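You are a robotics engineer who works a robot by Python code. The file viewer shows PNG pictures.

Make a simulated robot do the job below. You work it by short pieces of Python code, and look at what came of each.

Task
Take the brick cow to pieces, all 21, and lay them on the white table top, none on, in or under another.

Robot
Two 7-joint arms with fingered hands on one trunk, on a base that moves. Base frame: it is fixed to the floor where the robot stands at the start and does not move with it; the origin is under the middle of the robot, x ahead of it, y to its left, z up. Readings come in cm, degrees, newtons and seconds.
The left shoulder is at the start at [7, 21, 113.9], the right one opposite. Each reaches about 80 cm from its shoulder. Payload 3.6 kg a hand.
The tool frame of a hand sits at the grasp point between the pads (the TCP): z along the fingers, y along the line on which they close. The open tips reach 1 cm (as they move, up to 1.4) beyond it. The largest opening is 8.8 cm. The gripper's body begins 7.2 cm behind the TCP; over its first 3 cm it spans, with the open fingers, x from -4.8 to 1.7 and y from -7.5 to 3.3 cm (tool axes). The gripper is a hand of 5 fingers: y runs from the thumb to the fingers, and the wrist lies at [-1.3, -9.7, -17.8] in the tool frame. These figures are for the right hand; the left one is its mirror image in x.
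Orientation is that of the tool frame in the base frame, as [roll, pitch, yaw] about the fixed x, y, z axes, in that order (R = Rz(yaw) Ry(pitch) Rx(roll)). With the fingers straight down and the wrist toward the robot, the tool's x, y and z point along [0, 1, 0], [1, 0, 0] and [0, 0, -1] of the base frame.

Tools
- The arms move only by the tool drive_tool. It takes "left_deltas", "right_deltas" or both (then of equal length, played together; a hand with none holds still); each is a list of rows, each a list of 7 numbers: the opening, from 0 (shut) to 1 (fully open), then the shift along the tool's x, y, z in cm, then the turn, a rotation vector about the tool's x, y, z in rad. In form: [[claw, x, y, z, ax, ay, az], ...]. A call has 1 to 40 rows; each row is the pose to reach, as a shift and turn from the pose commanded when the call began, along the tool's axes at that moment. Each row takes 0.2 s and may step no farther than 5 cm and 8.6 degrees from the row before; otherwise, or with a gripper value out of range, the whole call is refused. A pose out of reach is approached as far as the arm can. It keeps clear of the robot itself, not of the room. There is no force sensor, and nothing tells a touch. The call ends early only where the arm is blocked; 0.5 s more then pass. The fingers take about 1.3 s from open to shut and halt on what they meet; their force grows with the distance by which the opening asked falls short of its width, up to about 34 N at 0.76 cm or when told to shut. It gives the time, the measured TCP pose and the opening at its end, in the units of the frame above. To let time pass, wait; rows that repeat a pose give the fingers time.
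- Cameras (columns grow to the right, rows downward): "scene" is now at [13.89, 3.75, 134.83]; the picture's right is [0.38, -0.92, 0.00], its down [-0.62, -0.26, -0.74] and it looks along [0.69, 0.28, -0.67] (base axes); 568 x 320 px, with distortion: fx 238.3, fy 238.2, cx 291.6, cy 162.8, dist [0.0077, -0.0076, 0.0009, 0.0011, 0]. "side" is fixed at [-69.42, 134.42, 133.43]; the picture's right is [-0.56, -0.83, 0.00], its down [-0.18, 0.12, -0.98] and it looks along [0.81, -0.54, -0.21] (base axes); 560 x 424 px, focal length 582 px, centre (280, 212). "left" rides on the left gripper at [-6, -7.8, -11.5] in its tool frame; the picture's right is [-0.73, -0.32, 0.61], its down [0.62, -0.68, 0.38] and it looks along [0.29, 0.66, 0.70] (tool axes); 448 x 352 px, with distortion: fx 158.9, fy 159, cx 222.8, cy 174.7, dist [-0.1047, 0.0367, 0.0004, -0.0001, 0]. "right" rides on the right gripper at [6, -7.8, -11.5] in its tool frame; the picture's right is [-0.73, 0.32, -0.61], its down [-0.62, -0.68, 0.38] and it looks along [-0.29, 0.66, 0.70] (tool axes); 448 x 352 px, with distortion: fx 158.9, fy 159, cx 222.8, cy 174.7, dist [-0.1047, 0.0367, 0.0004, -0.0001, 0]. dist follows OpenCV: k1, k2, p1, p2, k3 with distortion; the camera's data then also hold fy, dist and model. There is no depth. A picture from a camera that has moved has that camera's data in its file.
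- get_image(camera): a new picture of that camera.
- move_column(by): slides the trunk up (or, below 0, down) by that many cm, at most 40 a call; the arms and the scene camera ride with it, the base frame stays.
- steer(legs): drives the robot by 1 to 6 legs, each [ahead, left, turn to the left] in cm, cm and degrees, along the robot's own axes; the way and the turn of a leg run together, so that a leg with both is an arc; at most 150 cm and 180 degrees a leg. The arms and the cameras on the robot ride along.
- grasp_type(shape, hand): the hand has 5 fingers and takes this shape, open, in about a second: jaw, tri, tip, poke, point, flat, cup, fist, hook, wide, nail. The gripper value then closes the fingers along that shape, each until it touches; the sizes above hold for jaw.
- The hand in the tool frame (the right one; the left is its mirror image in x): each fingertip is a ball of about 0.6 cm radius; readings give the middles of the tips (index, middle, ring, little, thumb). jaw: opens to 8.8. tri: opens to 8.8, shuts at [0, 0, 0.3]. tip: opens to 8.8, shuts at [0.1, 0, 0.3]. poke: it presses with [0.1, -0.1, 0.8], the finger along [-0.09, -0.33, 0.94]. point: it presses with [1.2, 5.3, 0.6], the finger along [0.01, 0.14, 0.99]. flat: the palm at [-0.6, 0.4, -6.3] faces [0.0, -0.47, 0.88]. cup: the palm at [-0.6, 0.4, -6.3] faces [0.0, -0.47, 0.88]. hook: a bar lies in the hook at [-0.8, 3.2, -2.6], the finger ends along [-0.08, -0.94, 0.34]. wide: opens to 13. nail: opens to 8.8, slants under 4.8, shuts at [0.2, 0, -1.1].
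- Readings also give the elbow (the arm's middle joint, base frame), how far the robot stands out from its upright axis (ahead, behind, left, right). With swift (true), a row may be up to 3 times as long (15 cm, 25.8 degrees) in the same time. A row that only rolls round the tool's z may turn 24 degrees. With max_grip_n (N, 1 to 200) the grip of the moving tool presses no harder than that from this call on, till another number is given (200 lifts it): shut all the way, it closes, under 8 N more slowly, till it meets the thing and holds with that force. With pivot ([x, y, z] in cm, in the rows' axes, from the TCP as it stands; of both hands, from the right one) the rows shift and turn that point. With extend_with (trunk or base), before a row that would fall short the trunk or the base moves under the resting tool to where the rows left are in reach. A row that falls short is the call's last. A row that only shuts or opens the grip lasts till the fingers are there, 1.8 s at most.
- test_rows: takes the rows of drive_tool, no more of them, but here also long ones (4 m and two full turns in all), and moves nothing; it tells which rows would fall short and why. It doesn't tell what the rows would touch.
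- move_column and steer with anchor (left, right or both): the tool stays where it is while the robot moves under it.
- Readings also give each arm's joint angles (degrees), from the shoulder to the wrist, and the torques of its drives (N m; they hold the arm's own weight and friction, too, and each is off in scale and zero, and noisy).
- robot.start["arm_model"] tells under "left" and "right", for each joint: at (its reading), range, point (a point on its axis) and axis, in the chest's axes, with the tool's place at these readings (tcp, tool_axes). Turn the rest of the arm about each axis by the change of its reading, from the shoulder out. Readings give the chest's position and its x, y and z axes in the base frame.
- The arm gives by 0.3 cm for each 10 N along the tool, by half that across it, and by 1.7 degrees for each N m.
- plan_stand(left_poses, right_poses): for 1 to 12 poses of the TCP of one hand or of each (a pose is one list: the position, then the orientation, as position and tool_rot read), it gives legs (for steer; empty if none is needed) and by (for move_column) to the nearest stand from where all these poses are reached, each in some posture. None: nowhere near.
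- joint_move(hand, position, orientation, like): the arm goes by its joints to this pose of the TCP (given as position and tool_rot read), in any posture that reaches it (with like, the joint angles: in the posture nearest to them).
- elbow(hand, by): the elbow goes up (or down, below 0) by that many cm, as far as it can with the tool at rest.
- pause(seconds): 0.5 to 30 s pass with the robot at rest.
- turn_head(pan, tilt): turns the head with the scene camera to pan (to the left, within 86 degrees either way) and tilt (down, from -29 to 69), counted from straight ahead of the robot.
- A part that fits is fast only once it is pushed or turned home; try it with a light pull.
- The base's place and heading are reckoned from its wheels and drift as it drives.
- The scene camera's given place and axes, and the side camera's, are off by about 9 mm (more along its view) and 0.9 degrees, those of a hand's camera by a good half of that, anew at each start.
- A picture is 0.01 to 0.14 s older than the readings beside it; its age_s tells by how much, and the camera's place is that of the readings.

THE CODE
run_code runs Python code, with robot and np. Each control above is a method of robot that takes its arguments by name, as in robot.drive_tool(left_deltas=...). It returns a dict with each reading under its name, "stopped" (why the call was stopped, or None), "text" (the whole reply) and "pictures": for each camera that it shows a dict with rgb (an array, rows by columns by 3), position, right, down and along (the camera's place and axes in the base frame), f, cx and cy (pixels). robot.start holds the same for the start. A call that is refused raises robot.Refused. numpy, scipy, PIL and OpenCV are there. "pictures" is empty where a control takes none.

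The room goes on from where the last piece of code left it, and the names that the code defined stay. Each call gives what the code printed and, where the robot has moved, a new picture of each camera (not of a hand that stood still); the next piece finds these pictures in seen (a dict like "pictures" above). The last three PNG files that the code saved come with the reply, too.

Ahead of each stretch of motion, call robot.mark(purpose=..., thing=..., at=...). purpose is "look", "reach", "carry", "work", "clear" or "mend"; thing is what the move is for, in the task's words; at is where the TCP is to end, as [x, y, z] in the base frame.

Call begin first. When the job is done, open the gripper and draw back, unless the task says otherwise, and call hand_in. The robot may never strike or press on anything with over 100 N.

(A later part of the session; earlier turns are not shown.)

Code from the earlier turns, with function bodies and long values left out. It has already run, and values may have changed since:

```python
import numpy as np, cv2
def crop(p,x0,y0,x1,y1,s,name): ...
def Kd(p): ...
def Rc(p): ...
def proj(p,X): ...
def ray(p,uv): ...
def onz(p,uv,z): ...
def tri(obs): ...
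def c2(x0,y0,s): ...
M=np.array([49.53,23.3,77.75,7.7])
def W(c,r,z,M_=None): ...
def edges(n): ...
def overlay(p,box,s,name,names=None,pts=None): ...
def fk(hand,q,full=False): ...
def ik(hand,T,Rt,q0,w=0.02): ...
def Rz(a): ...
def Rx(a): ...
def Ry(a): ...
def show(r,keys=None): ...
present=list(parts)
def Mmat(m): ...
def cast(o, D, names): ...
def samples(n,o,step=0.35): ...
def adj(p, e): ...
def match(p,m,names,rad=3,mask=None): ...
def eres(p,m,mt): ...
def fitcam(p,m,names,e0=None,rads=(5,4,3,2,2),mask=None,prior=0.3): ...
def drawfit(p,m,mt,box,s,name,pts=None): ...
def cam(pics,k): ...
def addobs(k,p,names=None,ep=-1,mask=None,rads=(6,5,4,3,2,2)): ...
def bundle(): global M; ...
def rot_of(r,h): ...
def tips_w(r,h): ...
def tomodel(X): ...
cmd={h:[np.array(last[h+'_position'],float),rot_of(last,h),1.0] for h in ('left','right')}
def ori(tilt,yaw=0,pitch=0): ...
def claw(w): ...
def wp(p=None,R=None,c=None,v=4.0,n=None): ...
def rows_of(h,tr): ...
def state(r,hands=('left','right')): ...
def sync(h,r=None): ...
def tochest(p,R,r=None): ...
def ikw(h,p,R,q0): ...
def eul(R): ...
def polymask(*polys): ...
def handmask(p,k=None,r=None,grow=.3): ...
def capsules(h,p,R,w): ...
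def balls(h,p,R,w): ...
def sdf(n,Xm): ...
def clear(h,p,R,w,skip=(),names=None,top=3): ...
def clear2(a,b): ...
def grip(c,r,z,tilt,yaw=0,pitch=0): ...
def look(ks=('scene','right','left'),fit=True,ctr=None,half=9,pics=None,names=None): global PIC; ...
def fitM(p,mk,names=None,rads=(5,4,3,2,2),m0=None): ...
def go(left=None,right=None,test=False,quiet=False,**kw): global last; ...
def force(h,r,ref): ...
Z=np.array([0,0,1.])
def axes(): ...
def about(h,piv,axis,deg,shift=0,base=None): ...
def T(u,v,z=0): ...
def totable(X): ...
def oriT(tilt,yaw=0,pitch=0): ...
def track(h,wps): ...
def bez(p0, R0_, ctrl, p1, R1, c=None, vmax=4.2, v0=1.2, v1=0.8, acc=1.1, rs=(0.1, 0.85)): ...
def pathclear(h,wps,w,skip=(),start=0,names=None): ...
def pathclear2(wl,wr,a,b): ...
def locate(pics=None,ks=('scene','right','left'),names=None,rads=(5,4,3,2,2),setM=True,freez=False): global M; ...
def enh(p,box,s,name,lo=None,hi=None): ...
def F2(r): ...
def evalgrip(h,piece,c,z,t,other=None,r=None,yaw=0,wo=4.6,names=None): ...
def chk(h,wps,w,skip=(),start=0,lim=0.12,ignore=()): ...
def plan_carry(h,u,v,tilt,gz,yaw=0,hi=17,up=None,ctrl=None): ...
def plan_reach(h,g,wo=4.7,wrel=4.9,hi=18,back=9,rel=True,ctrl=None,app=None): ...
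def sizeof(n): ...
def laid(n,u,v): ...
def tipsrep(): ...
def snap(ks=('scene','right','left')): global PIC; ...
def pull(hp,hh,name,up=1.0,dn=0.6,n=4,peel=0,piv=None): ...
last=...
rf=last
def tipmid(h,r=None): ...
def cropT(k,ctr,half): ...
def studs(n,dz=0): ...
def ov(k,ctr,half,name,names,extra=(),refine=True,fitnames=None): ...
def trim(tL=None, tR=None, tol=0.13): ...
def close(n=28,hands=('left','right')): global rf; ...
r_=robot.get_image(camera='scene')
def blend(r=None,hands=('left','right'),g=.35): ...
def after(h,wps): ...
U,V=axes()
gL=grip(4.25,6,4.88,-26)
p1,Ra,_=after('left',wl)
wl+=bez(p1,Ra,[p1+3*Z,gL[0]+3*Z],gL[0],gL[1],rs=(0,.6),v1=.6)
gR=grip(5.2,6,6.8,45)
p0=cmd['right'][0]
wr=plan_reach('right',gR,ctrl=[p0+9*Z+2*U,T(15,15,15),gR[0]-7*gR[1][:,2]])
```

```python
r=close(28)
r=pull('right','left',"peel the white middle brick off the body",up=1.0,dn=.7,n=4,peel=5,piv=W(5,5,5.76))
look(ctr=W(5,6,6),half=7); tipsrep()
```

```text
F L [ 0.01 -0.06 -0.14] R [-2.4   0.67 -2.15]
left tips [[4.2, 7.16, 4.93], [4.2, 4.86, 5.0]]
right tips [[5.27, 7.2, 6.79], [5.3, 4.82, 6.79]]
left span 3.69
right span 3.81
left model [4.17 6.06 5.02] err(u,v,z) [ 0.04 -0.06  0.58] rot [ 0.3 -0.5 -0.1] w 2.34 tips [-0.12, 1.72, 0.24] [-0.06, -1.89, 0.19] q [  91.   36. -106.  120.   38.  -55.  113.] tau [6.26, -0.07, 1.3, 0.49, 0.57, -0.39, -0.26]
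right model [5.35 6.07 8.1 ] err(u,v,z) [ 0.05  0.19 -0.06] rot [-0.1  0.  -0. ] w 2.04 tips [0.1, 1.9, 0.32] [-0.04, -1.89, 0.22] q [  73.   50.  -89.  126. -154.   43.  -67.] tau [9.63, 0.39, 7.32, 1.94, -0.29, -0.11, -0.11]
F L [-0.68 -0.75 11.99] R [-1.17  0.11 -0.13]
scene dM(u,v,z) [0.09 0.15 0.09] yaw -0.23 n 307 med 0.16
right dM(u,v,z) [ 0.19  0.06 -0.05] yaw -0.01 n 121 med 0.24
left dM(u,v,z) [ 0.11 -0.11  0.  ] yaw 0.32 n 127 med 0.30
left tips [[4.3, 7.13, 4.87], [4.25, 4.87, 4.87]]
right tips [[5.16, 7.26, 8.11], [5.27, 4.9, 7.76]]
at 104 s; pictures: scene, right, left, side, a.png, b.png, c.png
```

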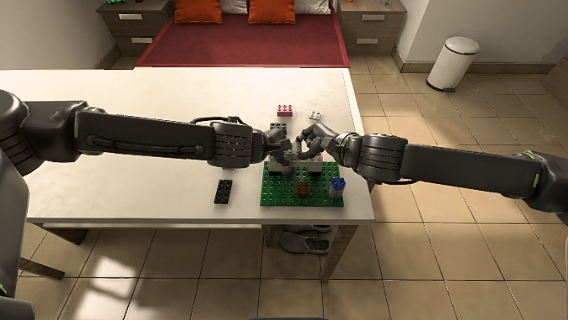

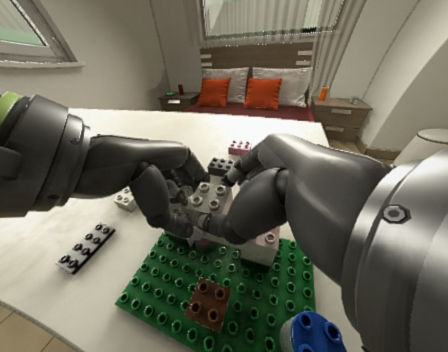

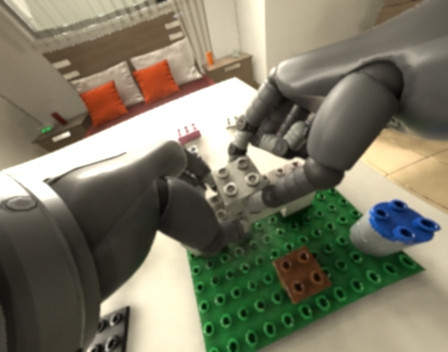

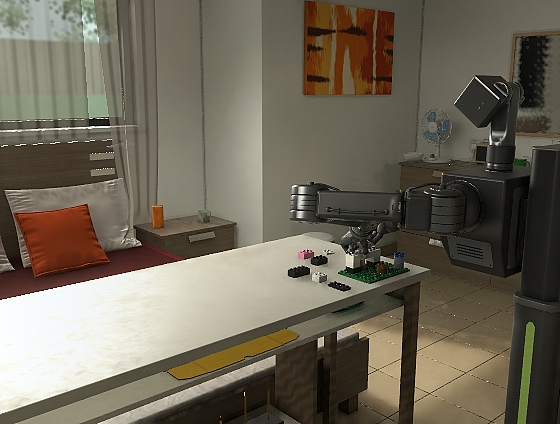

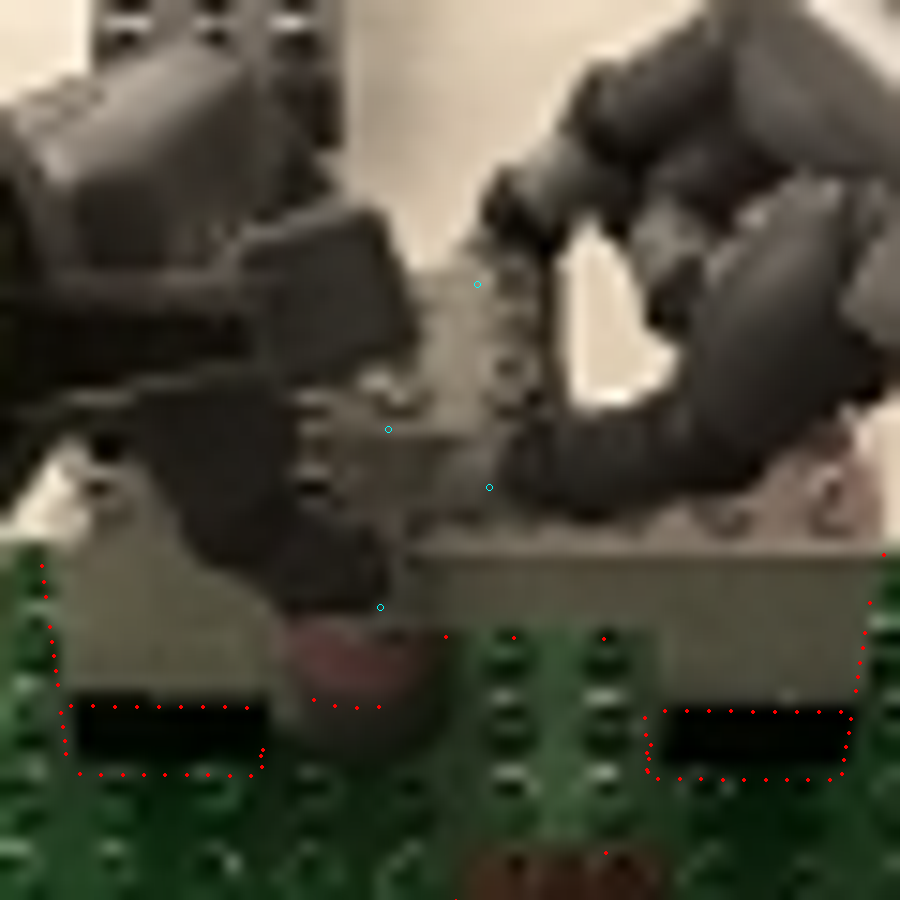

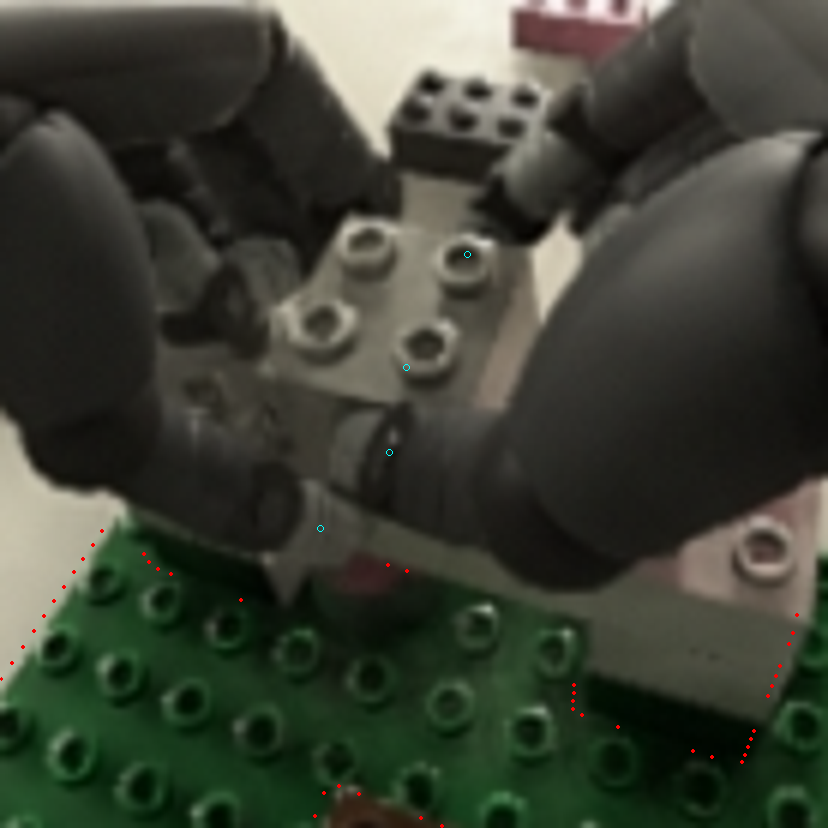

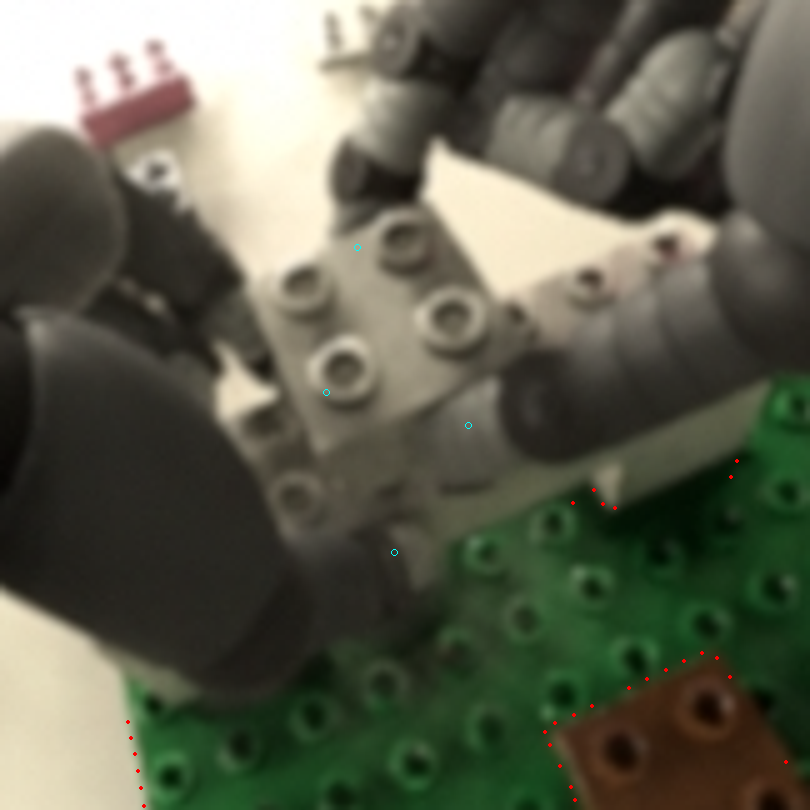

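```python
present.remove('mid'); locate()
for c,z,t in [(8.3,2.85,46),(8.4,2.8,50),(8.25,2.8,48)]:
    print(evalgrip('right','legF',c,z,t,grip(7.3,6,4.9,-25)),clear('right',*grip(c,6,z,t),4.6,names=['lid','can2','can1','seat']),ikw('right',*grip(c,6,z,t),last['right_joint angles']))
print(evalgrip('left','bodyF',7.3,4.9,-25),clear('left',*grip(7.3,6,4.9,-25),4.6))
```

```text
plate moved (u,v,z) [ 0.14  0.01 -0.  ] yaw 0.09 | total [0.02 0.56 0.03] -0.1 {'scene': (297, 0.4), 'right': (117, 0.48), 'left': (122, 0.69)}
([(0.53, 'bodyF', 't3'), (0.59, 'legF', 't2'), (0.61, 'hoofF', 't3')], (1.15, 't3', 't3', 'cams', 3.3)) [(0.77, 'lid', 't1'), (1.27, 'can2', 't1'), (2.09, 'seat', 't3')] (array([  42.03,   53.32,  -60.56,  120.9 , -139.31,   40.44,  -95.11]), np.float64(0.0014959403493461849), np.float64(23.09676492324887))
([(0.57, 'bodyF', 't3'), (0.58, 'hoofF', 't3'), (0.63, 'legF', 't2')], (1.3, 't3', 't3', 'cams', 4.5)) [(0.51, 'lid', 't1'), (0.98, 'can2', 't1'), (2.04, 'can1', 't2')] (array([  35.49,   52.62,  -54.19,  119.93, -136.56,   37.33,  -99.26]), np.float64(0.0006792499391921237), np.float64(24.067697205633053))
([(0.54, 'bodyF', 't2'), (0.56, 'legF', 't2'), (0.58, 'hoofF', 't3')], (1.14, 't3', 't3', 'cams', 3.8)) [(0.64, 'lid', 't1'), (1.12, 'can2', 't1'), (2.03, 'seat', 't3')] (array([  39.04,   52.87,  -57.79,  120.41, -138.45,   38.89,  -96.61]), np.float64(0.0007403710845097079), np.float64(23.588616942675912))
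([(0.37, 'bodyF', 'r2'), (0.68, 'legF', 't3'), (1.54, 'bodyR', 'l1')], None) [(0.37, 'bodyF', 'r2'), (0.98, 'legF', 't3'), (1.54, 'bodyR', 'l1')]
at 104 s; pictures: none, as the robot has not moved
```

```python
U,V=axes(); p0=cmd['right'][0]
wr=plan_carry('right',11.5,24,45,1.05,ctrl=[p0+4*Z+2*U,T(14,20,12),T(11.5,24,7)])
wl=[wp(cmd['left'][0]+.6*Z,n=2),wp(c=claw(4.7),n=3)]
chk('right',wr,3.1); print(pathclear2(wl,wr,4.7,3.1)); assert go(wl,wr,test=True)
robot.mark(purpose="carry",thing="cow's white middle brick",at=list(wr[-1]['p']))
r=go(wl,wr,max_grip_n=14); laid('mid',11.1,24); blend()
look(ks=('right','scene','left'),fit=False,ctr=T(11.5,24,1),half=7); locate()
gR=grip(8.25,6,2.88,44); gL=grip(7.25,6,4.92,-27); p0=cmd['right'][0]
wr=plan_reach('right',gR,wo=4.5,ctrl=[p0+7*Z+3*U,T(23,13,14),gR[0]-9*gR[1][:,2]+1*Z+.5*V])
p1,Ra,_=cmd['left']; wl=[wp(n=5)]+bez(p1,Ra,[(p1+gL[0])/2+1.2*Z],gL[0],gL[1],v1=.6)
chk('right',wr,None,start=3); chk('left',wl,4.7); print(pathclear2(wl,wr,4.7,4.5)); assert go(wl,wr,test=True)
robot.mark(purpose="reach",thing="cow's white front leg (to steady it)",at=list(gR[0]))
r=go(wl,wr); blend(); locate(snap()); tipsrep()
```

```text
right clear [(0.3, 'table', 't3', 8), (0.93, 'table', 't3', 7)]
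((2.49, 't1', 't3'), 0)
9 rows: ['every row is in reach']
left model [4.07 6.07 5.09] err(u,v,z) [ 0.03 -0.02  0.05] rot [-0.  -0.3 -0. ] w 4.71 tips [-0.07, 2.89, 0.31] [-0.07, -2.97, 0.26] q [  91.   36. -106.  121.   39.  -56.  113.] tau [11.15, 0.4, 6.12, 1.09, -0.36, 0.17, -0.02]
right model [ 7.32 14.79  0.52] err(u,v,z) [ 0.04  0.16 -0.07] rot [-0.1  0.1 -0.1] w 2.25 tips [0.14, 1.74, 0.43] [0.12, -2.09, 0.27] q [  79.   38. -102.   85. -117.   16.  -98.] tau [13.31, 0.78, 7.85, 0.86, 0.0, -0.44, -0.1]
plate moved (u,v,z) [-0.03 -0.07  0.  ] yaw 0.02 | total [-0.01  0.5   0.03] -0.0 {'scene': (304, 0.57), 'left': (136, 0.39)}
right clear [(0.43, 'bodyF', 't3', 11), (0.51, 'legF', 't3', 11)]
left clear [(0.2, 'bodyR', 'r2', 0), (0.2, 'bodyR', 'r2', 1)]
((1.1, 't3', 't3'), 12)
14 rows: ['every row is in reach']
left model [7.11 5.98 5.16] err(u,v,z) [-0.1  -0.1  -0.03] rot [-0.1 -0.3  0.1] w 4.71 tips [-0.07, 2.89, 0.31] [-0.07, -2.97, 0.26] q [  91.   27. -106.  117.   38.  -58.  118.] tau [11.12, 0.63, 6.26, 0.75, -0.36, 0.21, -0.07]
right model [8.36 6.07 3.09] err(u,v,z) [-0.02  0.04 -0.01] rot [-0.1  0.3  0.2] w 4.43 tips [-0.02, 2.91, 0.31] [-0.07, -2.86, 0.33] q [  72.   57.  -95.  122. -150.   32.  -71.] tau [9.61, 1.97, 7.08, 2.34, -0.21, -0.36, -0.1]
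plate moved (u,v,z) [-0.02  0.12  0.  ] yaw 0.01 | total [-0.03  0.62  0.03] -0.0 {'scene': (224, 0.27), 'right': (52, 0.48), 'left': (118, 0.56)}
left tips [[7.25, 7.71, 4.91], [7.23, 4.05, 4.96]]
right tips [[8.24, 7.81, 2.85], [8.27, 4.2, 2.81]]
at 112 s; pictures: scene, right, left, side, a.png, b.png, c.png
```

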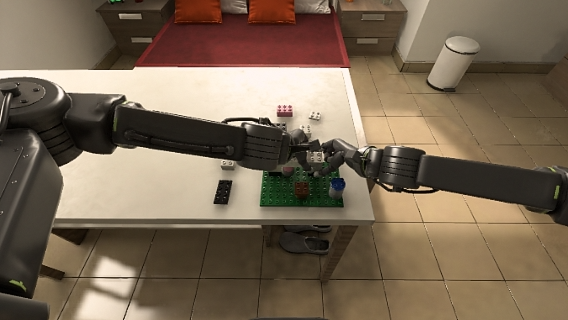

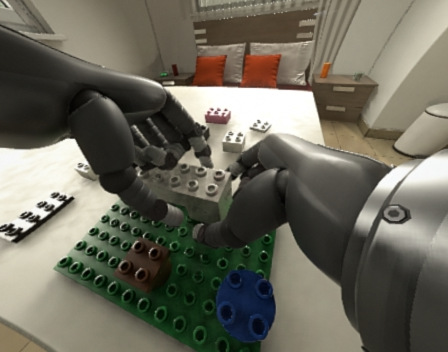

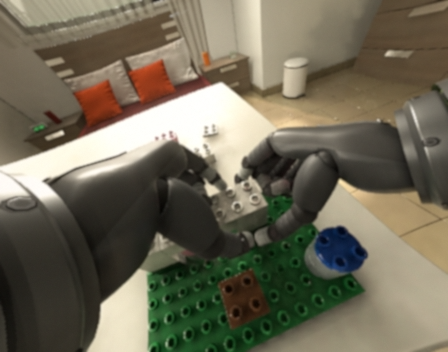

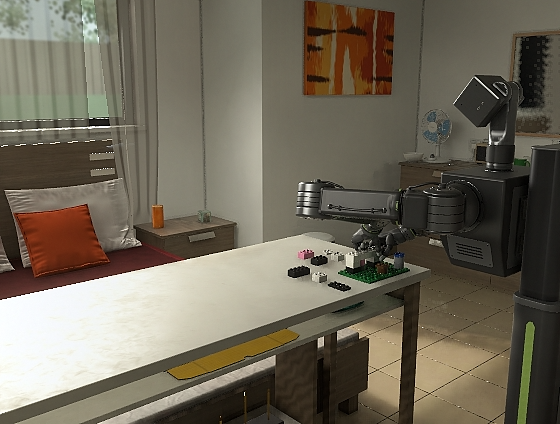

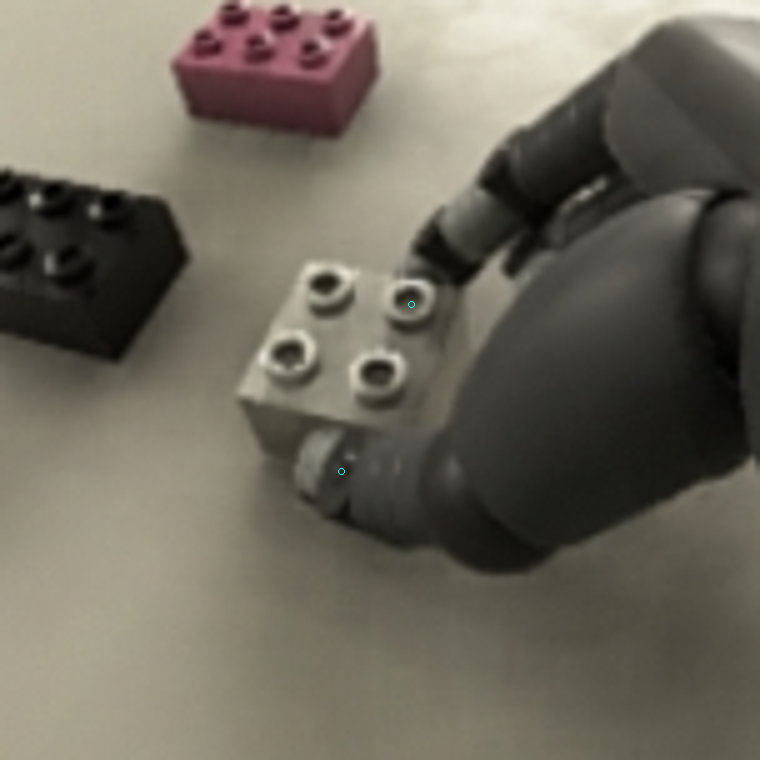

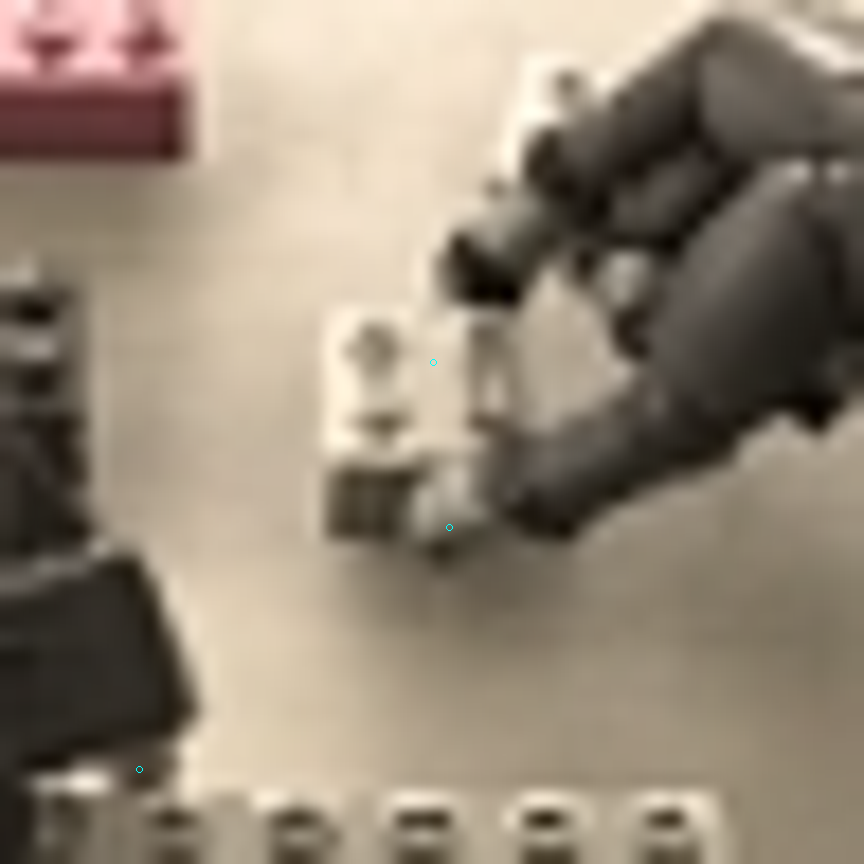

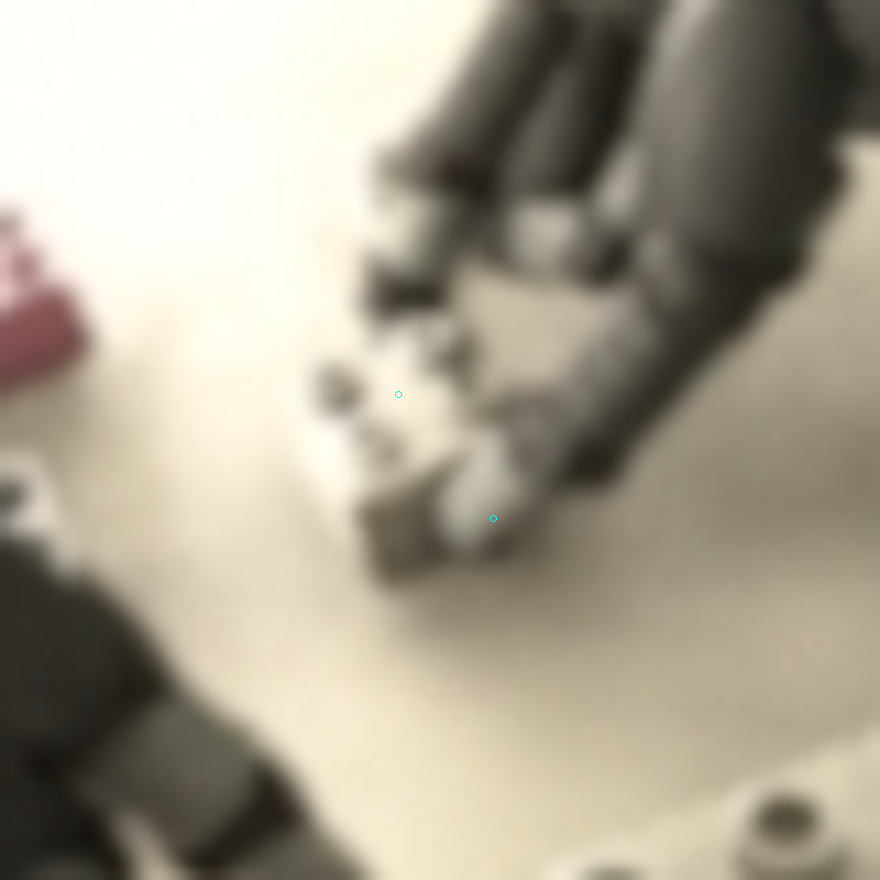

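```python
def pull(hp,hh,name,up=1.0,dn=0.6,n=4,peel=0,piv=None,bias=0,axis=None):
    robot.mark(purpose="work",thing=name,at=list(cmd[hp][0]+up*Z))
    w={hp:[wp(cmd[hp][0]+up*Z+bias,n=n)] if not peel else [wp(*about(hp,piv,axes()[0] if axis is None else axis,peel,up*Z+bias),n=n)]}
    if hh and dn: w[hh]=[wp(cmd[hh][0]-dn*Z,n=2)]
    r=go(**w); F2(r); return r
U,V=axes(); r=close(30)
r=pull('left','right',"peel the long body brick off the leg and the udder",up=.9,dn=1.05,n=6,peel=7,piv=W(7,5,3.84),bias=.3*U+.3*V)
look(ctr=W(6,6,4),half=8); tipsrep()
```

```text
F L [ 2.28  2.19 -3.65] R [-0.01 -1.78  2.11]
left tips [[7.22, 7.21, 4.82], [7.25, 4.84, 5.0]]
right tips [[8.23, 7.15, 2.87], [8.34, 4.85, 2.9]]
left span 3.80
right span 3.68
left model [7.3  6.11 6.22] err(u,v,z) [-0.08  0.14 -0.03] rot [ 0.1 -0.4  0.1] w 2.31 tips [0.02, 2.07, 0.33] [-0.02, -1.74, 0.15] q [  90.   27. -105.  119.   29.  -62.  120.] tau [10.82, 0.67, 6.12, 0.59, -0.51, 0.21, -0.09]
right model [8.48 6.01 2.77] err(u,v,z) [0.14 0.06 0.73] rot [0.5 0.5 0.1] w 2.47 tips [0.1, 2.03, 0.29] [0.28, -1.69, 0.22] q [  71.   57.  -95.  121. -152.   31.  -71.] tau [3.33, 2.63, -0.75, -0.54, 0.62, 1.81, -0.52]
F L [-0.9  -1.32  0.77] R [-0.33  0.06 17.9 ]
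scene dM(u,v,z) [-0.11  0.44  0.08] yaw -0.85 n 201 med 0.21
right dM(u,v,z) [-0.04  0.46 -0.04] yaw -1.13 n 83 med 0.29
left dM(u,v,z) [-0.01  0.33  0.22] yaw -0.76 n 156 med 0.29
left tips [[7.38, 7.42, 6.18], [7.36, 5.04, 5.88]]
right tips [[8.3, 7.28, 2.65], [8.26, 4.96, 2.79]]
at 117 s; pictures: scene, right, left, side, a.png, b.png, c.png
```

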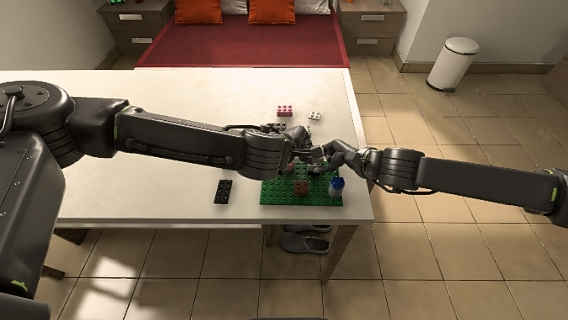

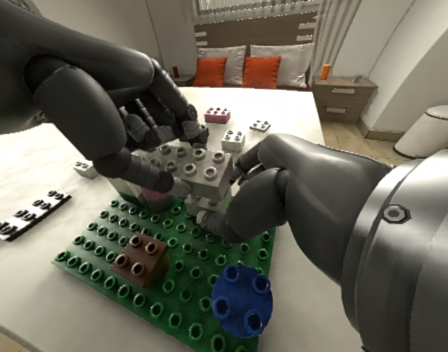

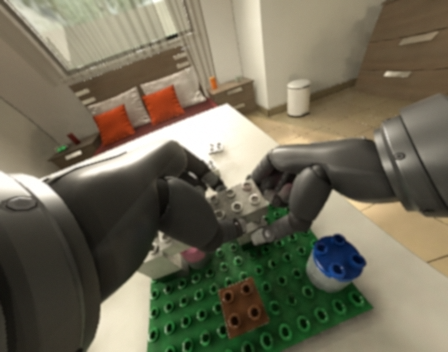

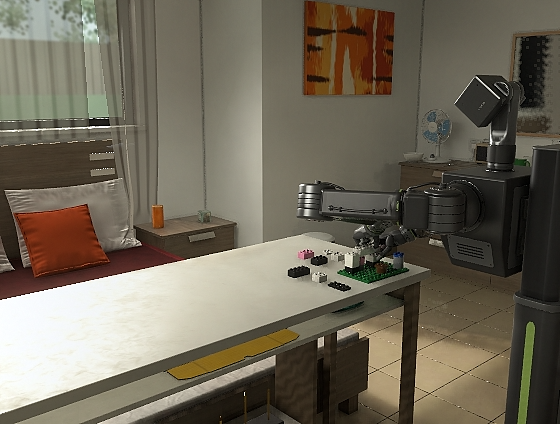

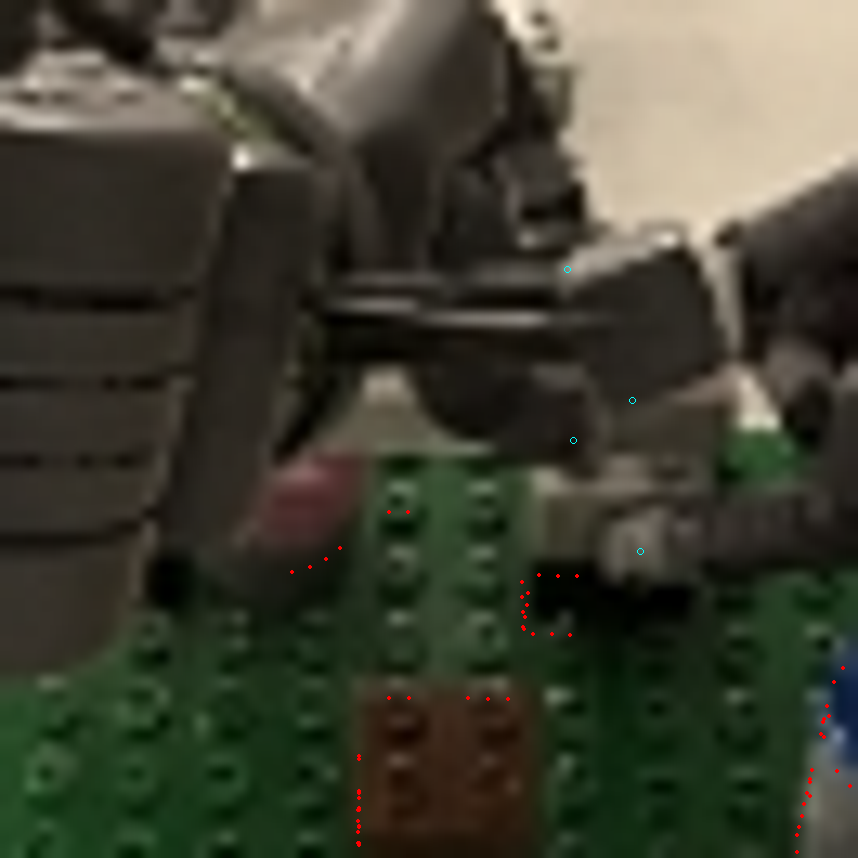

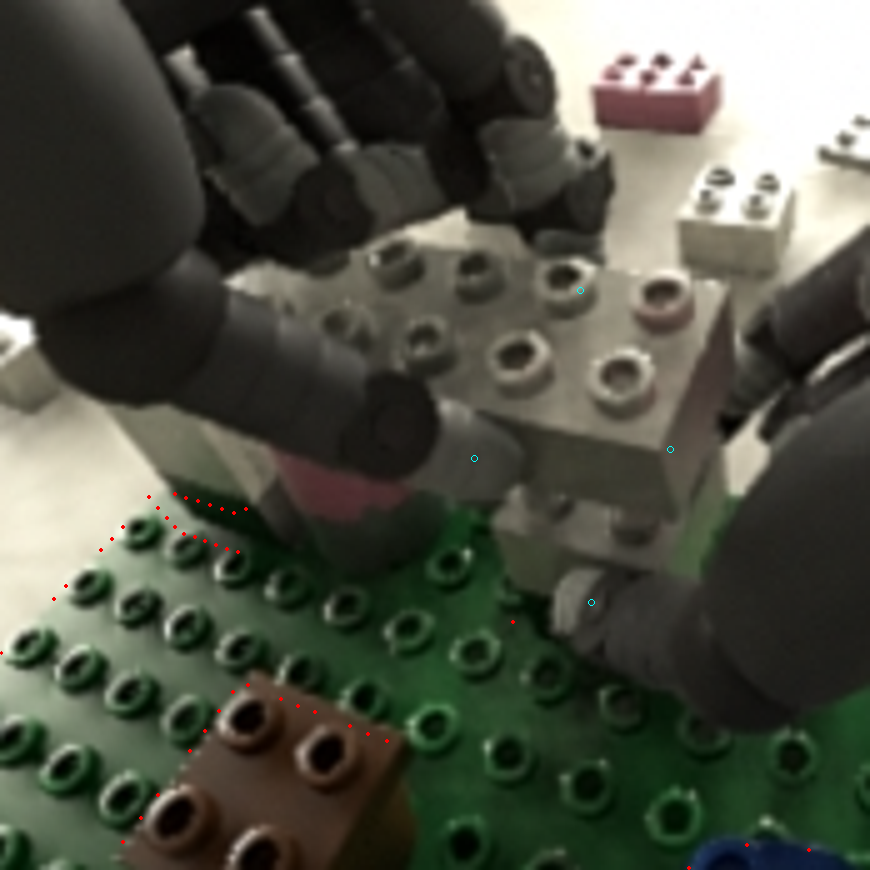

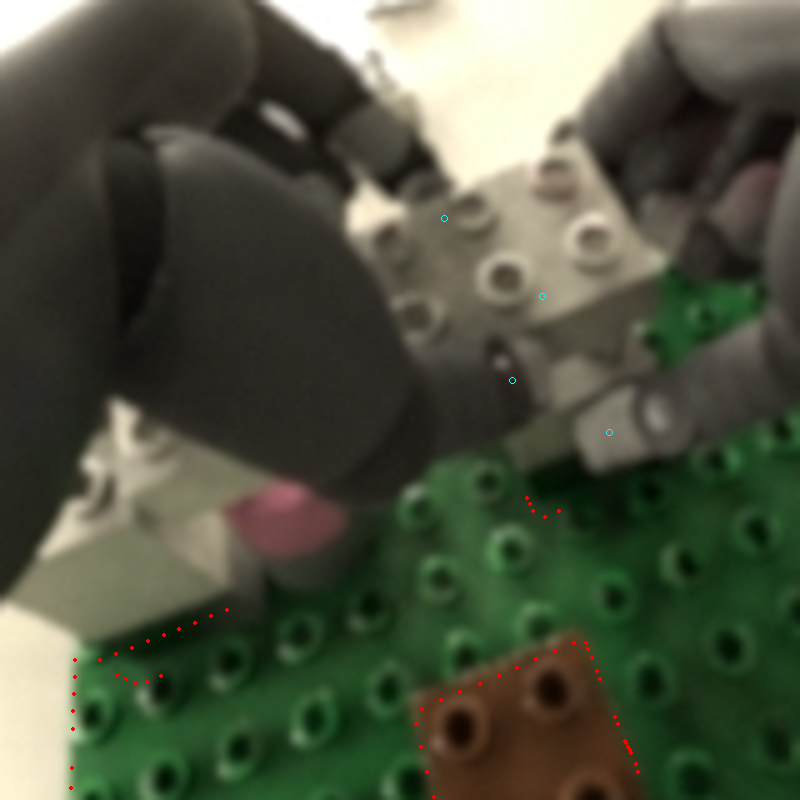

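```python
for n in ('bodyF','udder','pail'): present.remove(n)
locate()
for k,nm in (('right','a.png'),('left','b.png')): ov(k,W(4,6,2),5,nm,['udder','pail','legR','hoofR'])
p=robot.get_image(camera='side')['pictures']['side']; crop(p,330,235,410,290,12,'c.png')
```

```text
plate moved (u,v,z) [0.12 0.23 0.  ] yaw -0.97 | total [0.04 0.85 0.04] -1.0 {'scene': (186, 0.36), 'right': (89, 0.46), 'left': (156, 0.48)}
right [-0.01 -0.11  0.01 -0.56 -0.03  0.06] 92
left [ 0.14  0.16  0.2  -0.02 -0.06  0.4 ] 155
at 117 s; pictures: a.png, b.png, c.png
```

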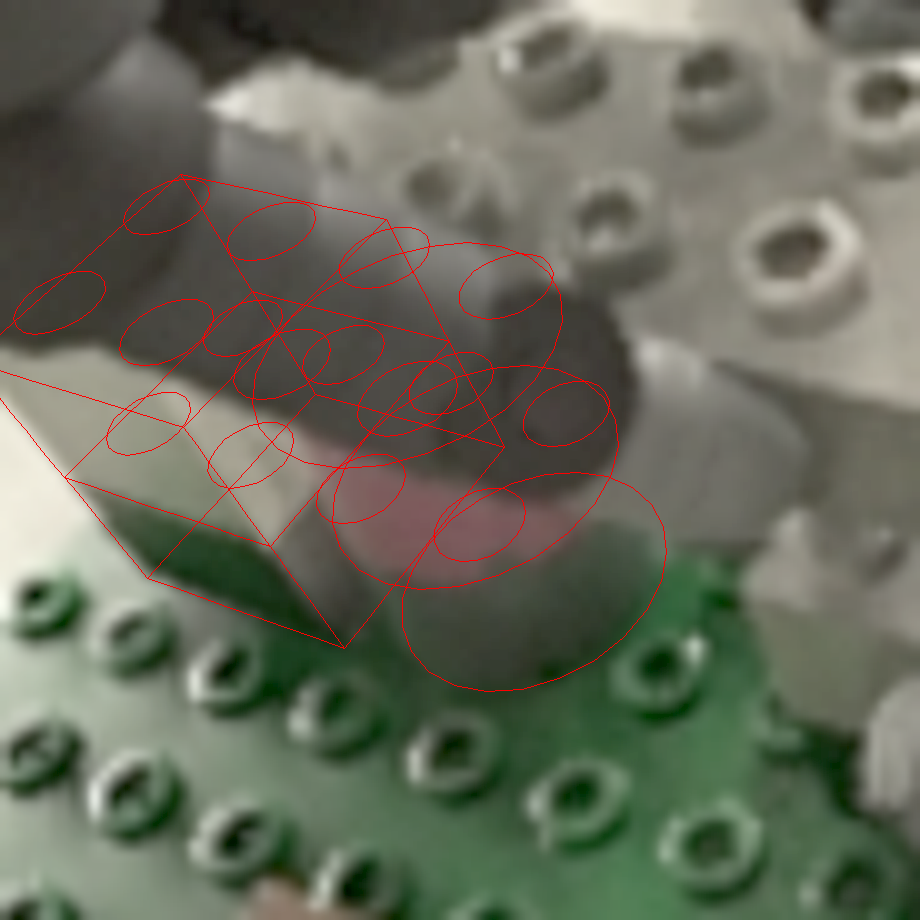

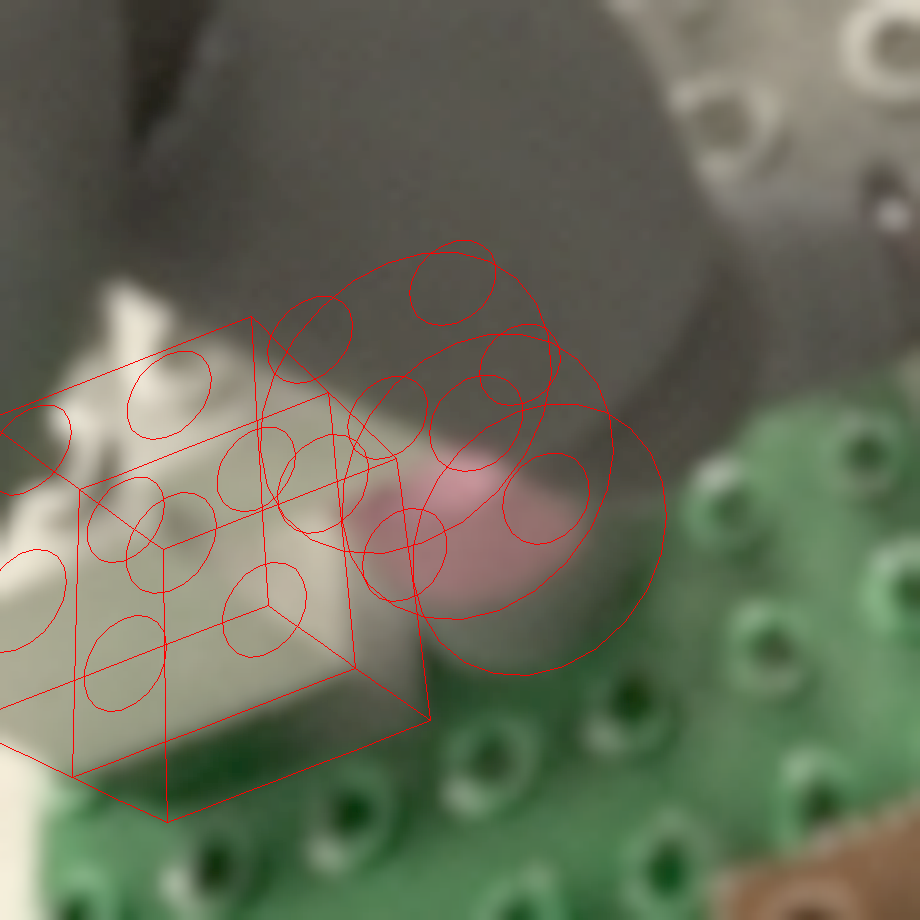

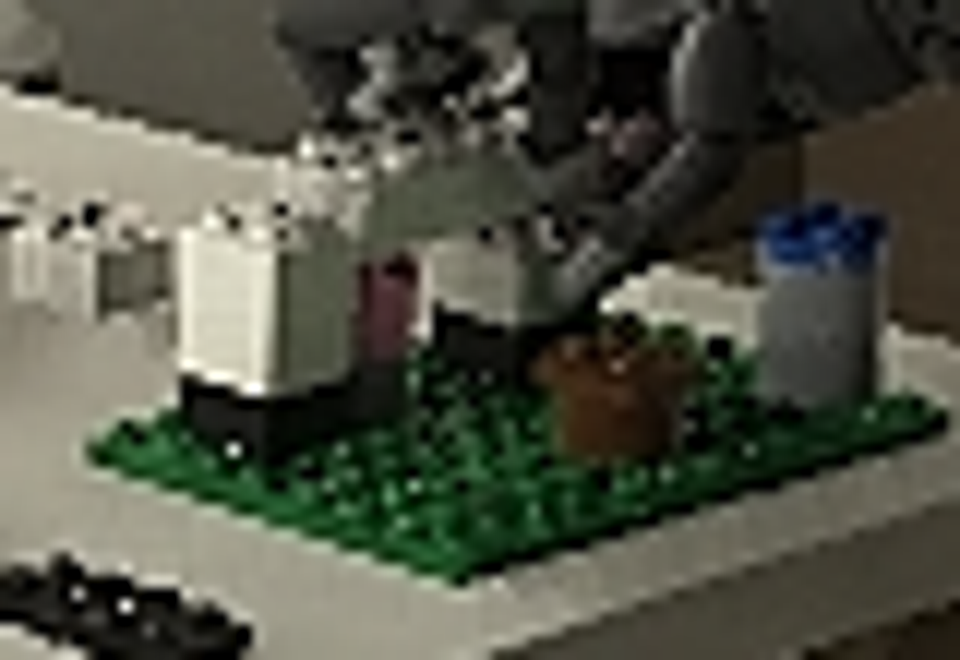

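```python
present+=['udder','pail']; U,V=axes()
print(evalgrip('right','bodyR',2.3,4.85,38,grip(1.8,6,2.85,-42)),evalgrip('left','legR',1.8,2.85,-42))
p0=cmd['left'][0]
wl=plan_carry('left',-7,28.5,-27,1.12,ctrl=[p0+9*Z,T(0,20,16),T(-7,28.5,9)])
wr=[wp(cmd['right'][0]+1.05*Z,n=2),wp(c=claw(4.5),n=3)]
chk('left',wl,3.1); print(pathclear2(wl,wr,3.1,4.5)); assert go(wl,wr,test=True)
robot.mark(purpose="carry",thing="cow's long white body brick",at=list(wl[-1]['p']))
r=go(wl,wr,max_grip_n=16); laid('bodyF',-9,28.5); blend()
look(ks=('left','scene','right'),fit=False,ctr=T(-9,28.5,1),half=9); locate()
ov('right',W(4,6,2),6,'c.png',['udder','pail','legR','hoofR'])
```

```text
([(0.65, 'bodyR', 't2'), (0.65, 'legR', 't3'), (1.37, 'udder', 'r2')], (0.53, 't3', 't3', 'cams', 4.4)) ([(0.51, 'bodyR', 't3'), (0.59, 'legR', 't2'), (0.61, 'hoofR', 't3')], None)
left clear [(0.36, 'table', 't3', 12), (0.93, 'table', 't3', 11)]
((2.9, 't3', 't2'), 0)
13 rows: ['every row is in reach']
left model [-4.67 17.19  0.65] err(u,v,z) [ 0.08  0.09 -0.07] rot [0.2 0.  0.3] w 2.46 tips [0.13, 1.84, 0.25] [0.07, -1.96, 0.17] q [  87.   36. -108.   73.   84.  -25.   53.] tau [14.13, 0.88, 5.79, 0.02, -0.04, 0.62, -0.02]
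right model [8.26 5.9  2.99] err(u,v,z) [-0.08  0.05 -0.1 ] rot [-0.1  0.1  0. ] w 4.49 tips [0.02, 2.88, 0.25] [0.04, -2.96, 0.22] q [  71.   57.  -95.  122. -150.   32.  -71.] tau [10.05, 1.33, 7.69, 2.62, -0.16, -0.35, -0.15]
plate moved (u,v,z) [-0.17 -0.07 -0.  ] yaw 0.61 | total [-0.1   0.78  0.03] -0.4 {'scene': (342, 0.23), 'right': (128, 0.38)}
right [-0.03 -0.03 -0.04  0.09  0.15 -0.11] 134
at 121 s; pictures: scene, right, left, side, a.png, b.png, c.png
```

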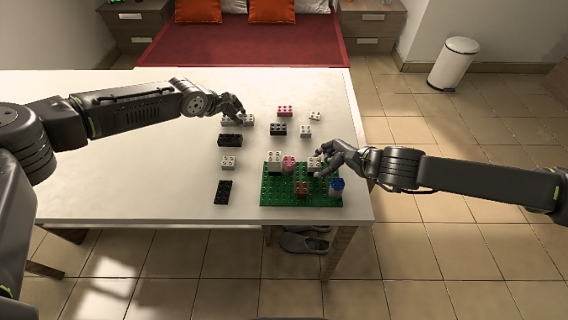

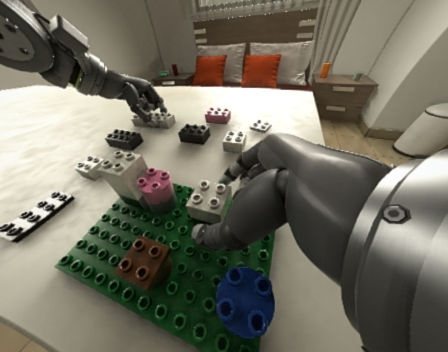

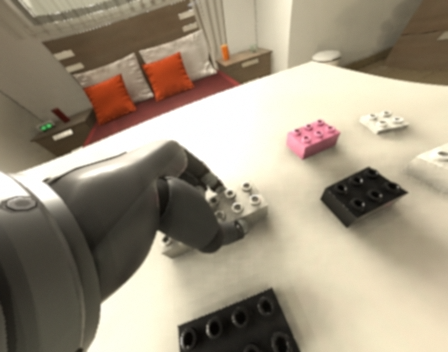

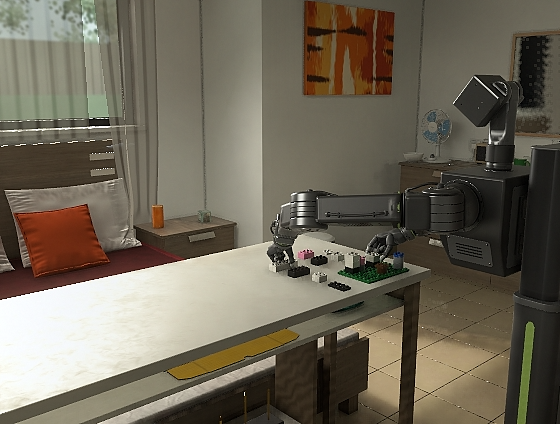

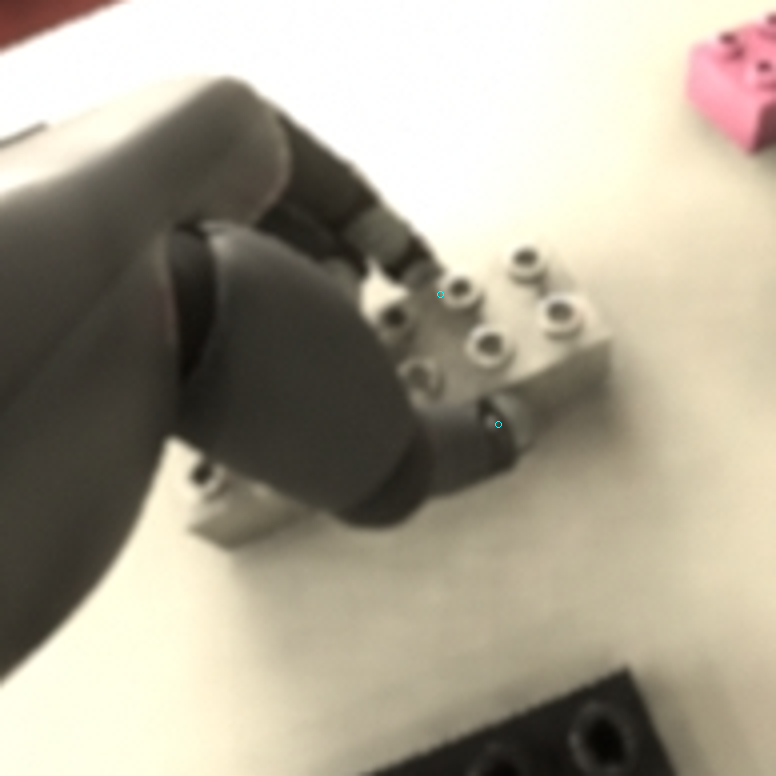

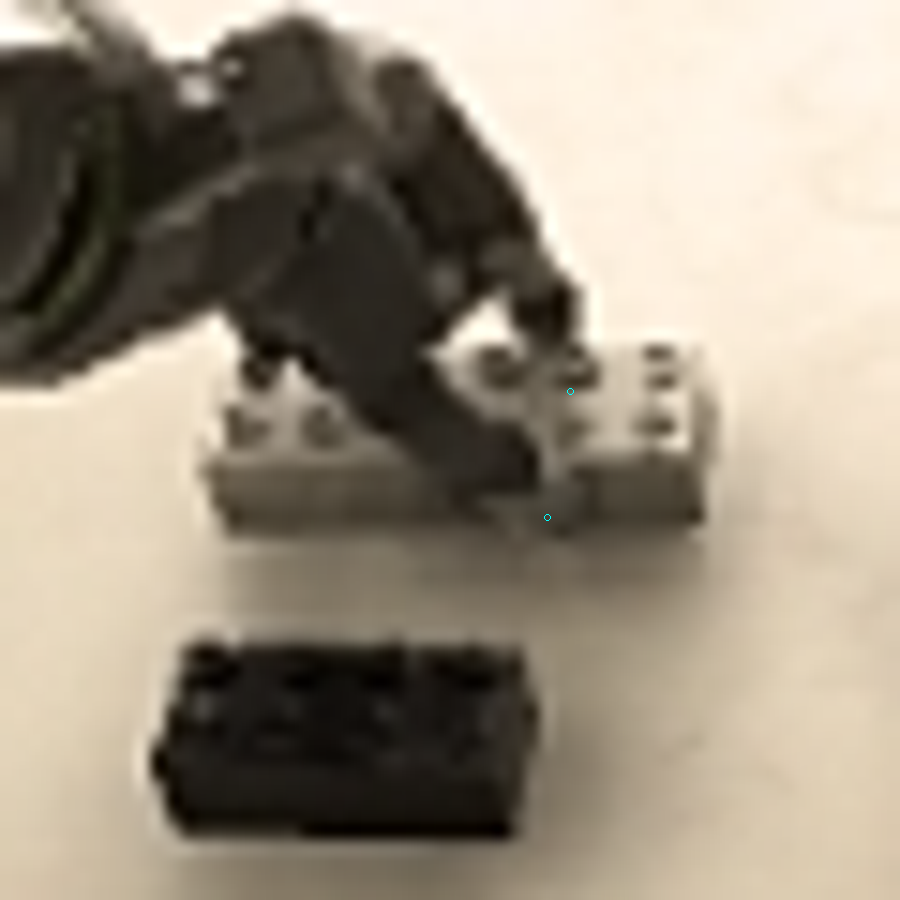

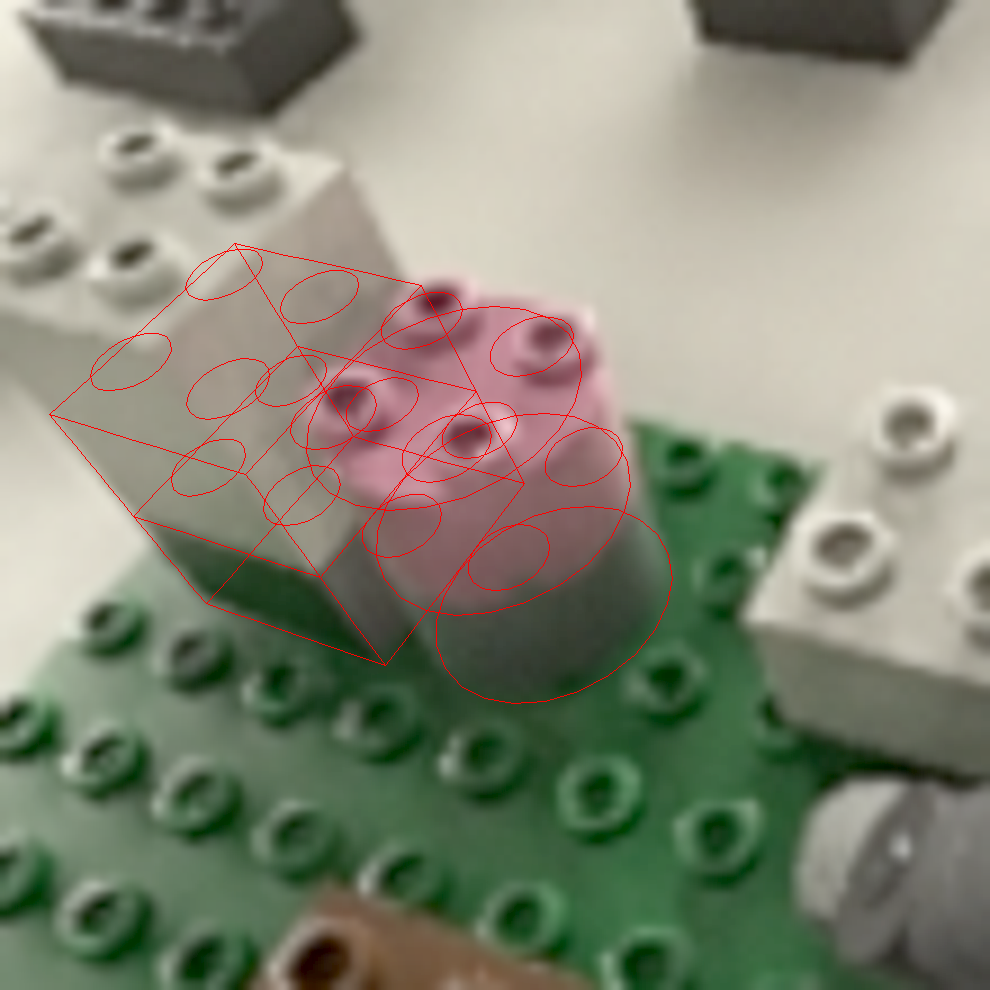

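```python
U,V=axes(); gL=grip(1.75,6,2.82,-42); gR=grip(2.3,6,4.9,36)
p0=cmd['left'][0]; wl=plan_reach('left',gL,ctrl=[p0+8*Z,T(-6,13,13),gL[0]-7*gL[1][:,2]])
p1,Ra,_=cmd['right']; wr=[wp(n=3)]+bez(p1,Ra,[p1+6*Z+1*U,W(6,6,12),gR[0]-5*gR[1][:,2]],gR[0],gR[1],c=claw(4.7),v1=.6,vmax=3)
chk('left',wl,None,start=3); chk('right',wr,4.6); print(pathclear2(wl,wr,4.7,4.7)); assert go(wl,wr,test=True)
robot.mark(purpose="reach",thing="cow's rear body brick and rear leg",at=list(gR[0]))
r=go(wl,wr); blend(); locate(snap()); tipsrep()
for k,nm in (('right','a.png'),('left','b.png'),('scene','c.png')): ov(k,W(3,6,3),6,nm,['udder','pail','bodyR'])
```

```text
left clear [(0.57, 'bodyR', 't3', 11), (0.65, 'legR', 't3', 11)]
right clear [(0.56, 'legF', 'i3', 0), (0.56, 'legF', 'i3', 1)]
((0.61, 't3', 't3'), 12)
14 rows: ['every row is in reach']
left model [1.61 6.07 3.11] err(u,v,z) [-0.03  0.04  0.06] rot [ 0.1 -0.3  0. ] w 4.77 tips [0.01, 2.99, 0.26] [0.02, -3.05, 0.21] q [ 75.  51. -98. 121.  28. -36. 112.] tau [9.88, 1.45, 6.02, 2.02, -0.24, 0.43, -0.07]
right model [2.41 5.99 5.07] err(u,v,z) [ 0.   -0.08 -0.08] rot [-0.2 -0.2 -0.1] w 4.63 tips [0.02, 2.88, 0.25] [-0.05, -3.05, 0.17] q [  79.   37.  -96.  119. -148.   54.  -66.] tau [12.16, 0.35, 7.57, 1.71, -0.24, -0.21, -0.1]
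plate moved (u,v,z) [-0.04 -0.13  0.  ] yaw 0.30 | total [-0.12  0.65  0.04] -0.1 {'scene': (210, 0.44), 'right': (72, 0.57), 'left': (84, 0.73)}
left tips [[1.74, 8.04, 2.92], [1.7, 4.26, 2.93]]
right tips [[2.34, 7.89, 4.87], [2.38, 4.18, 4.91]]
right [ 0.12 -0.02  0.   -0.08 -0.51  0.28] 79
left [-0.07  0.1   0.15  0.21  0.28  0.37] 117
scene [ 1.36 -0.64  0.18 -0.82 -1.34  0.07] 221
at 126 s; pictures: scene, right, left, side, a.png, b.png, c.png
```

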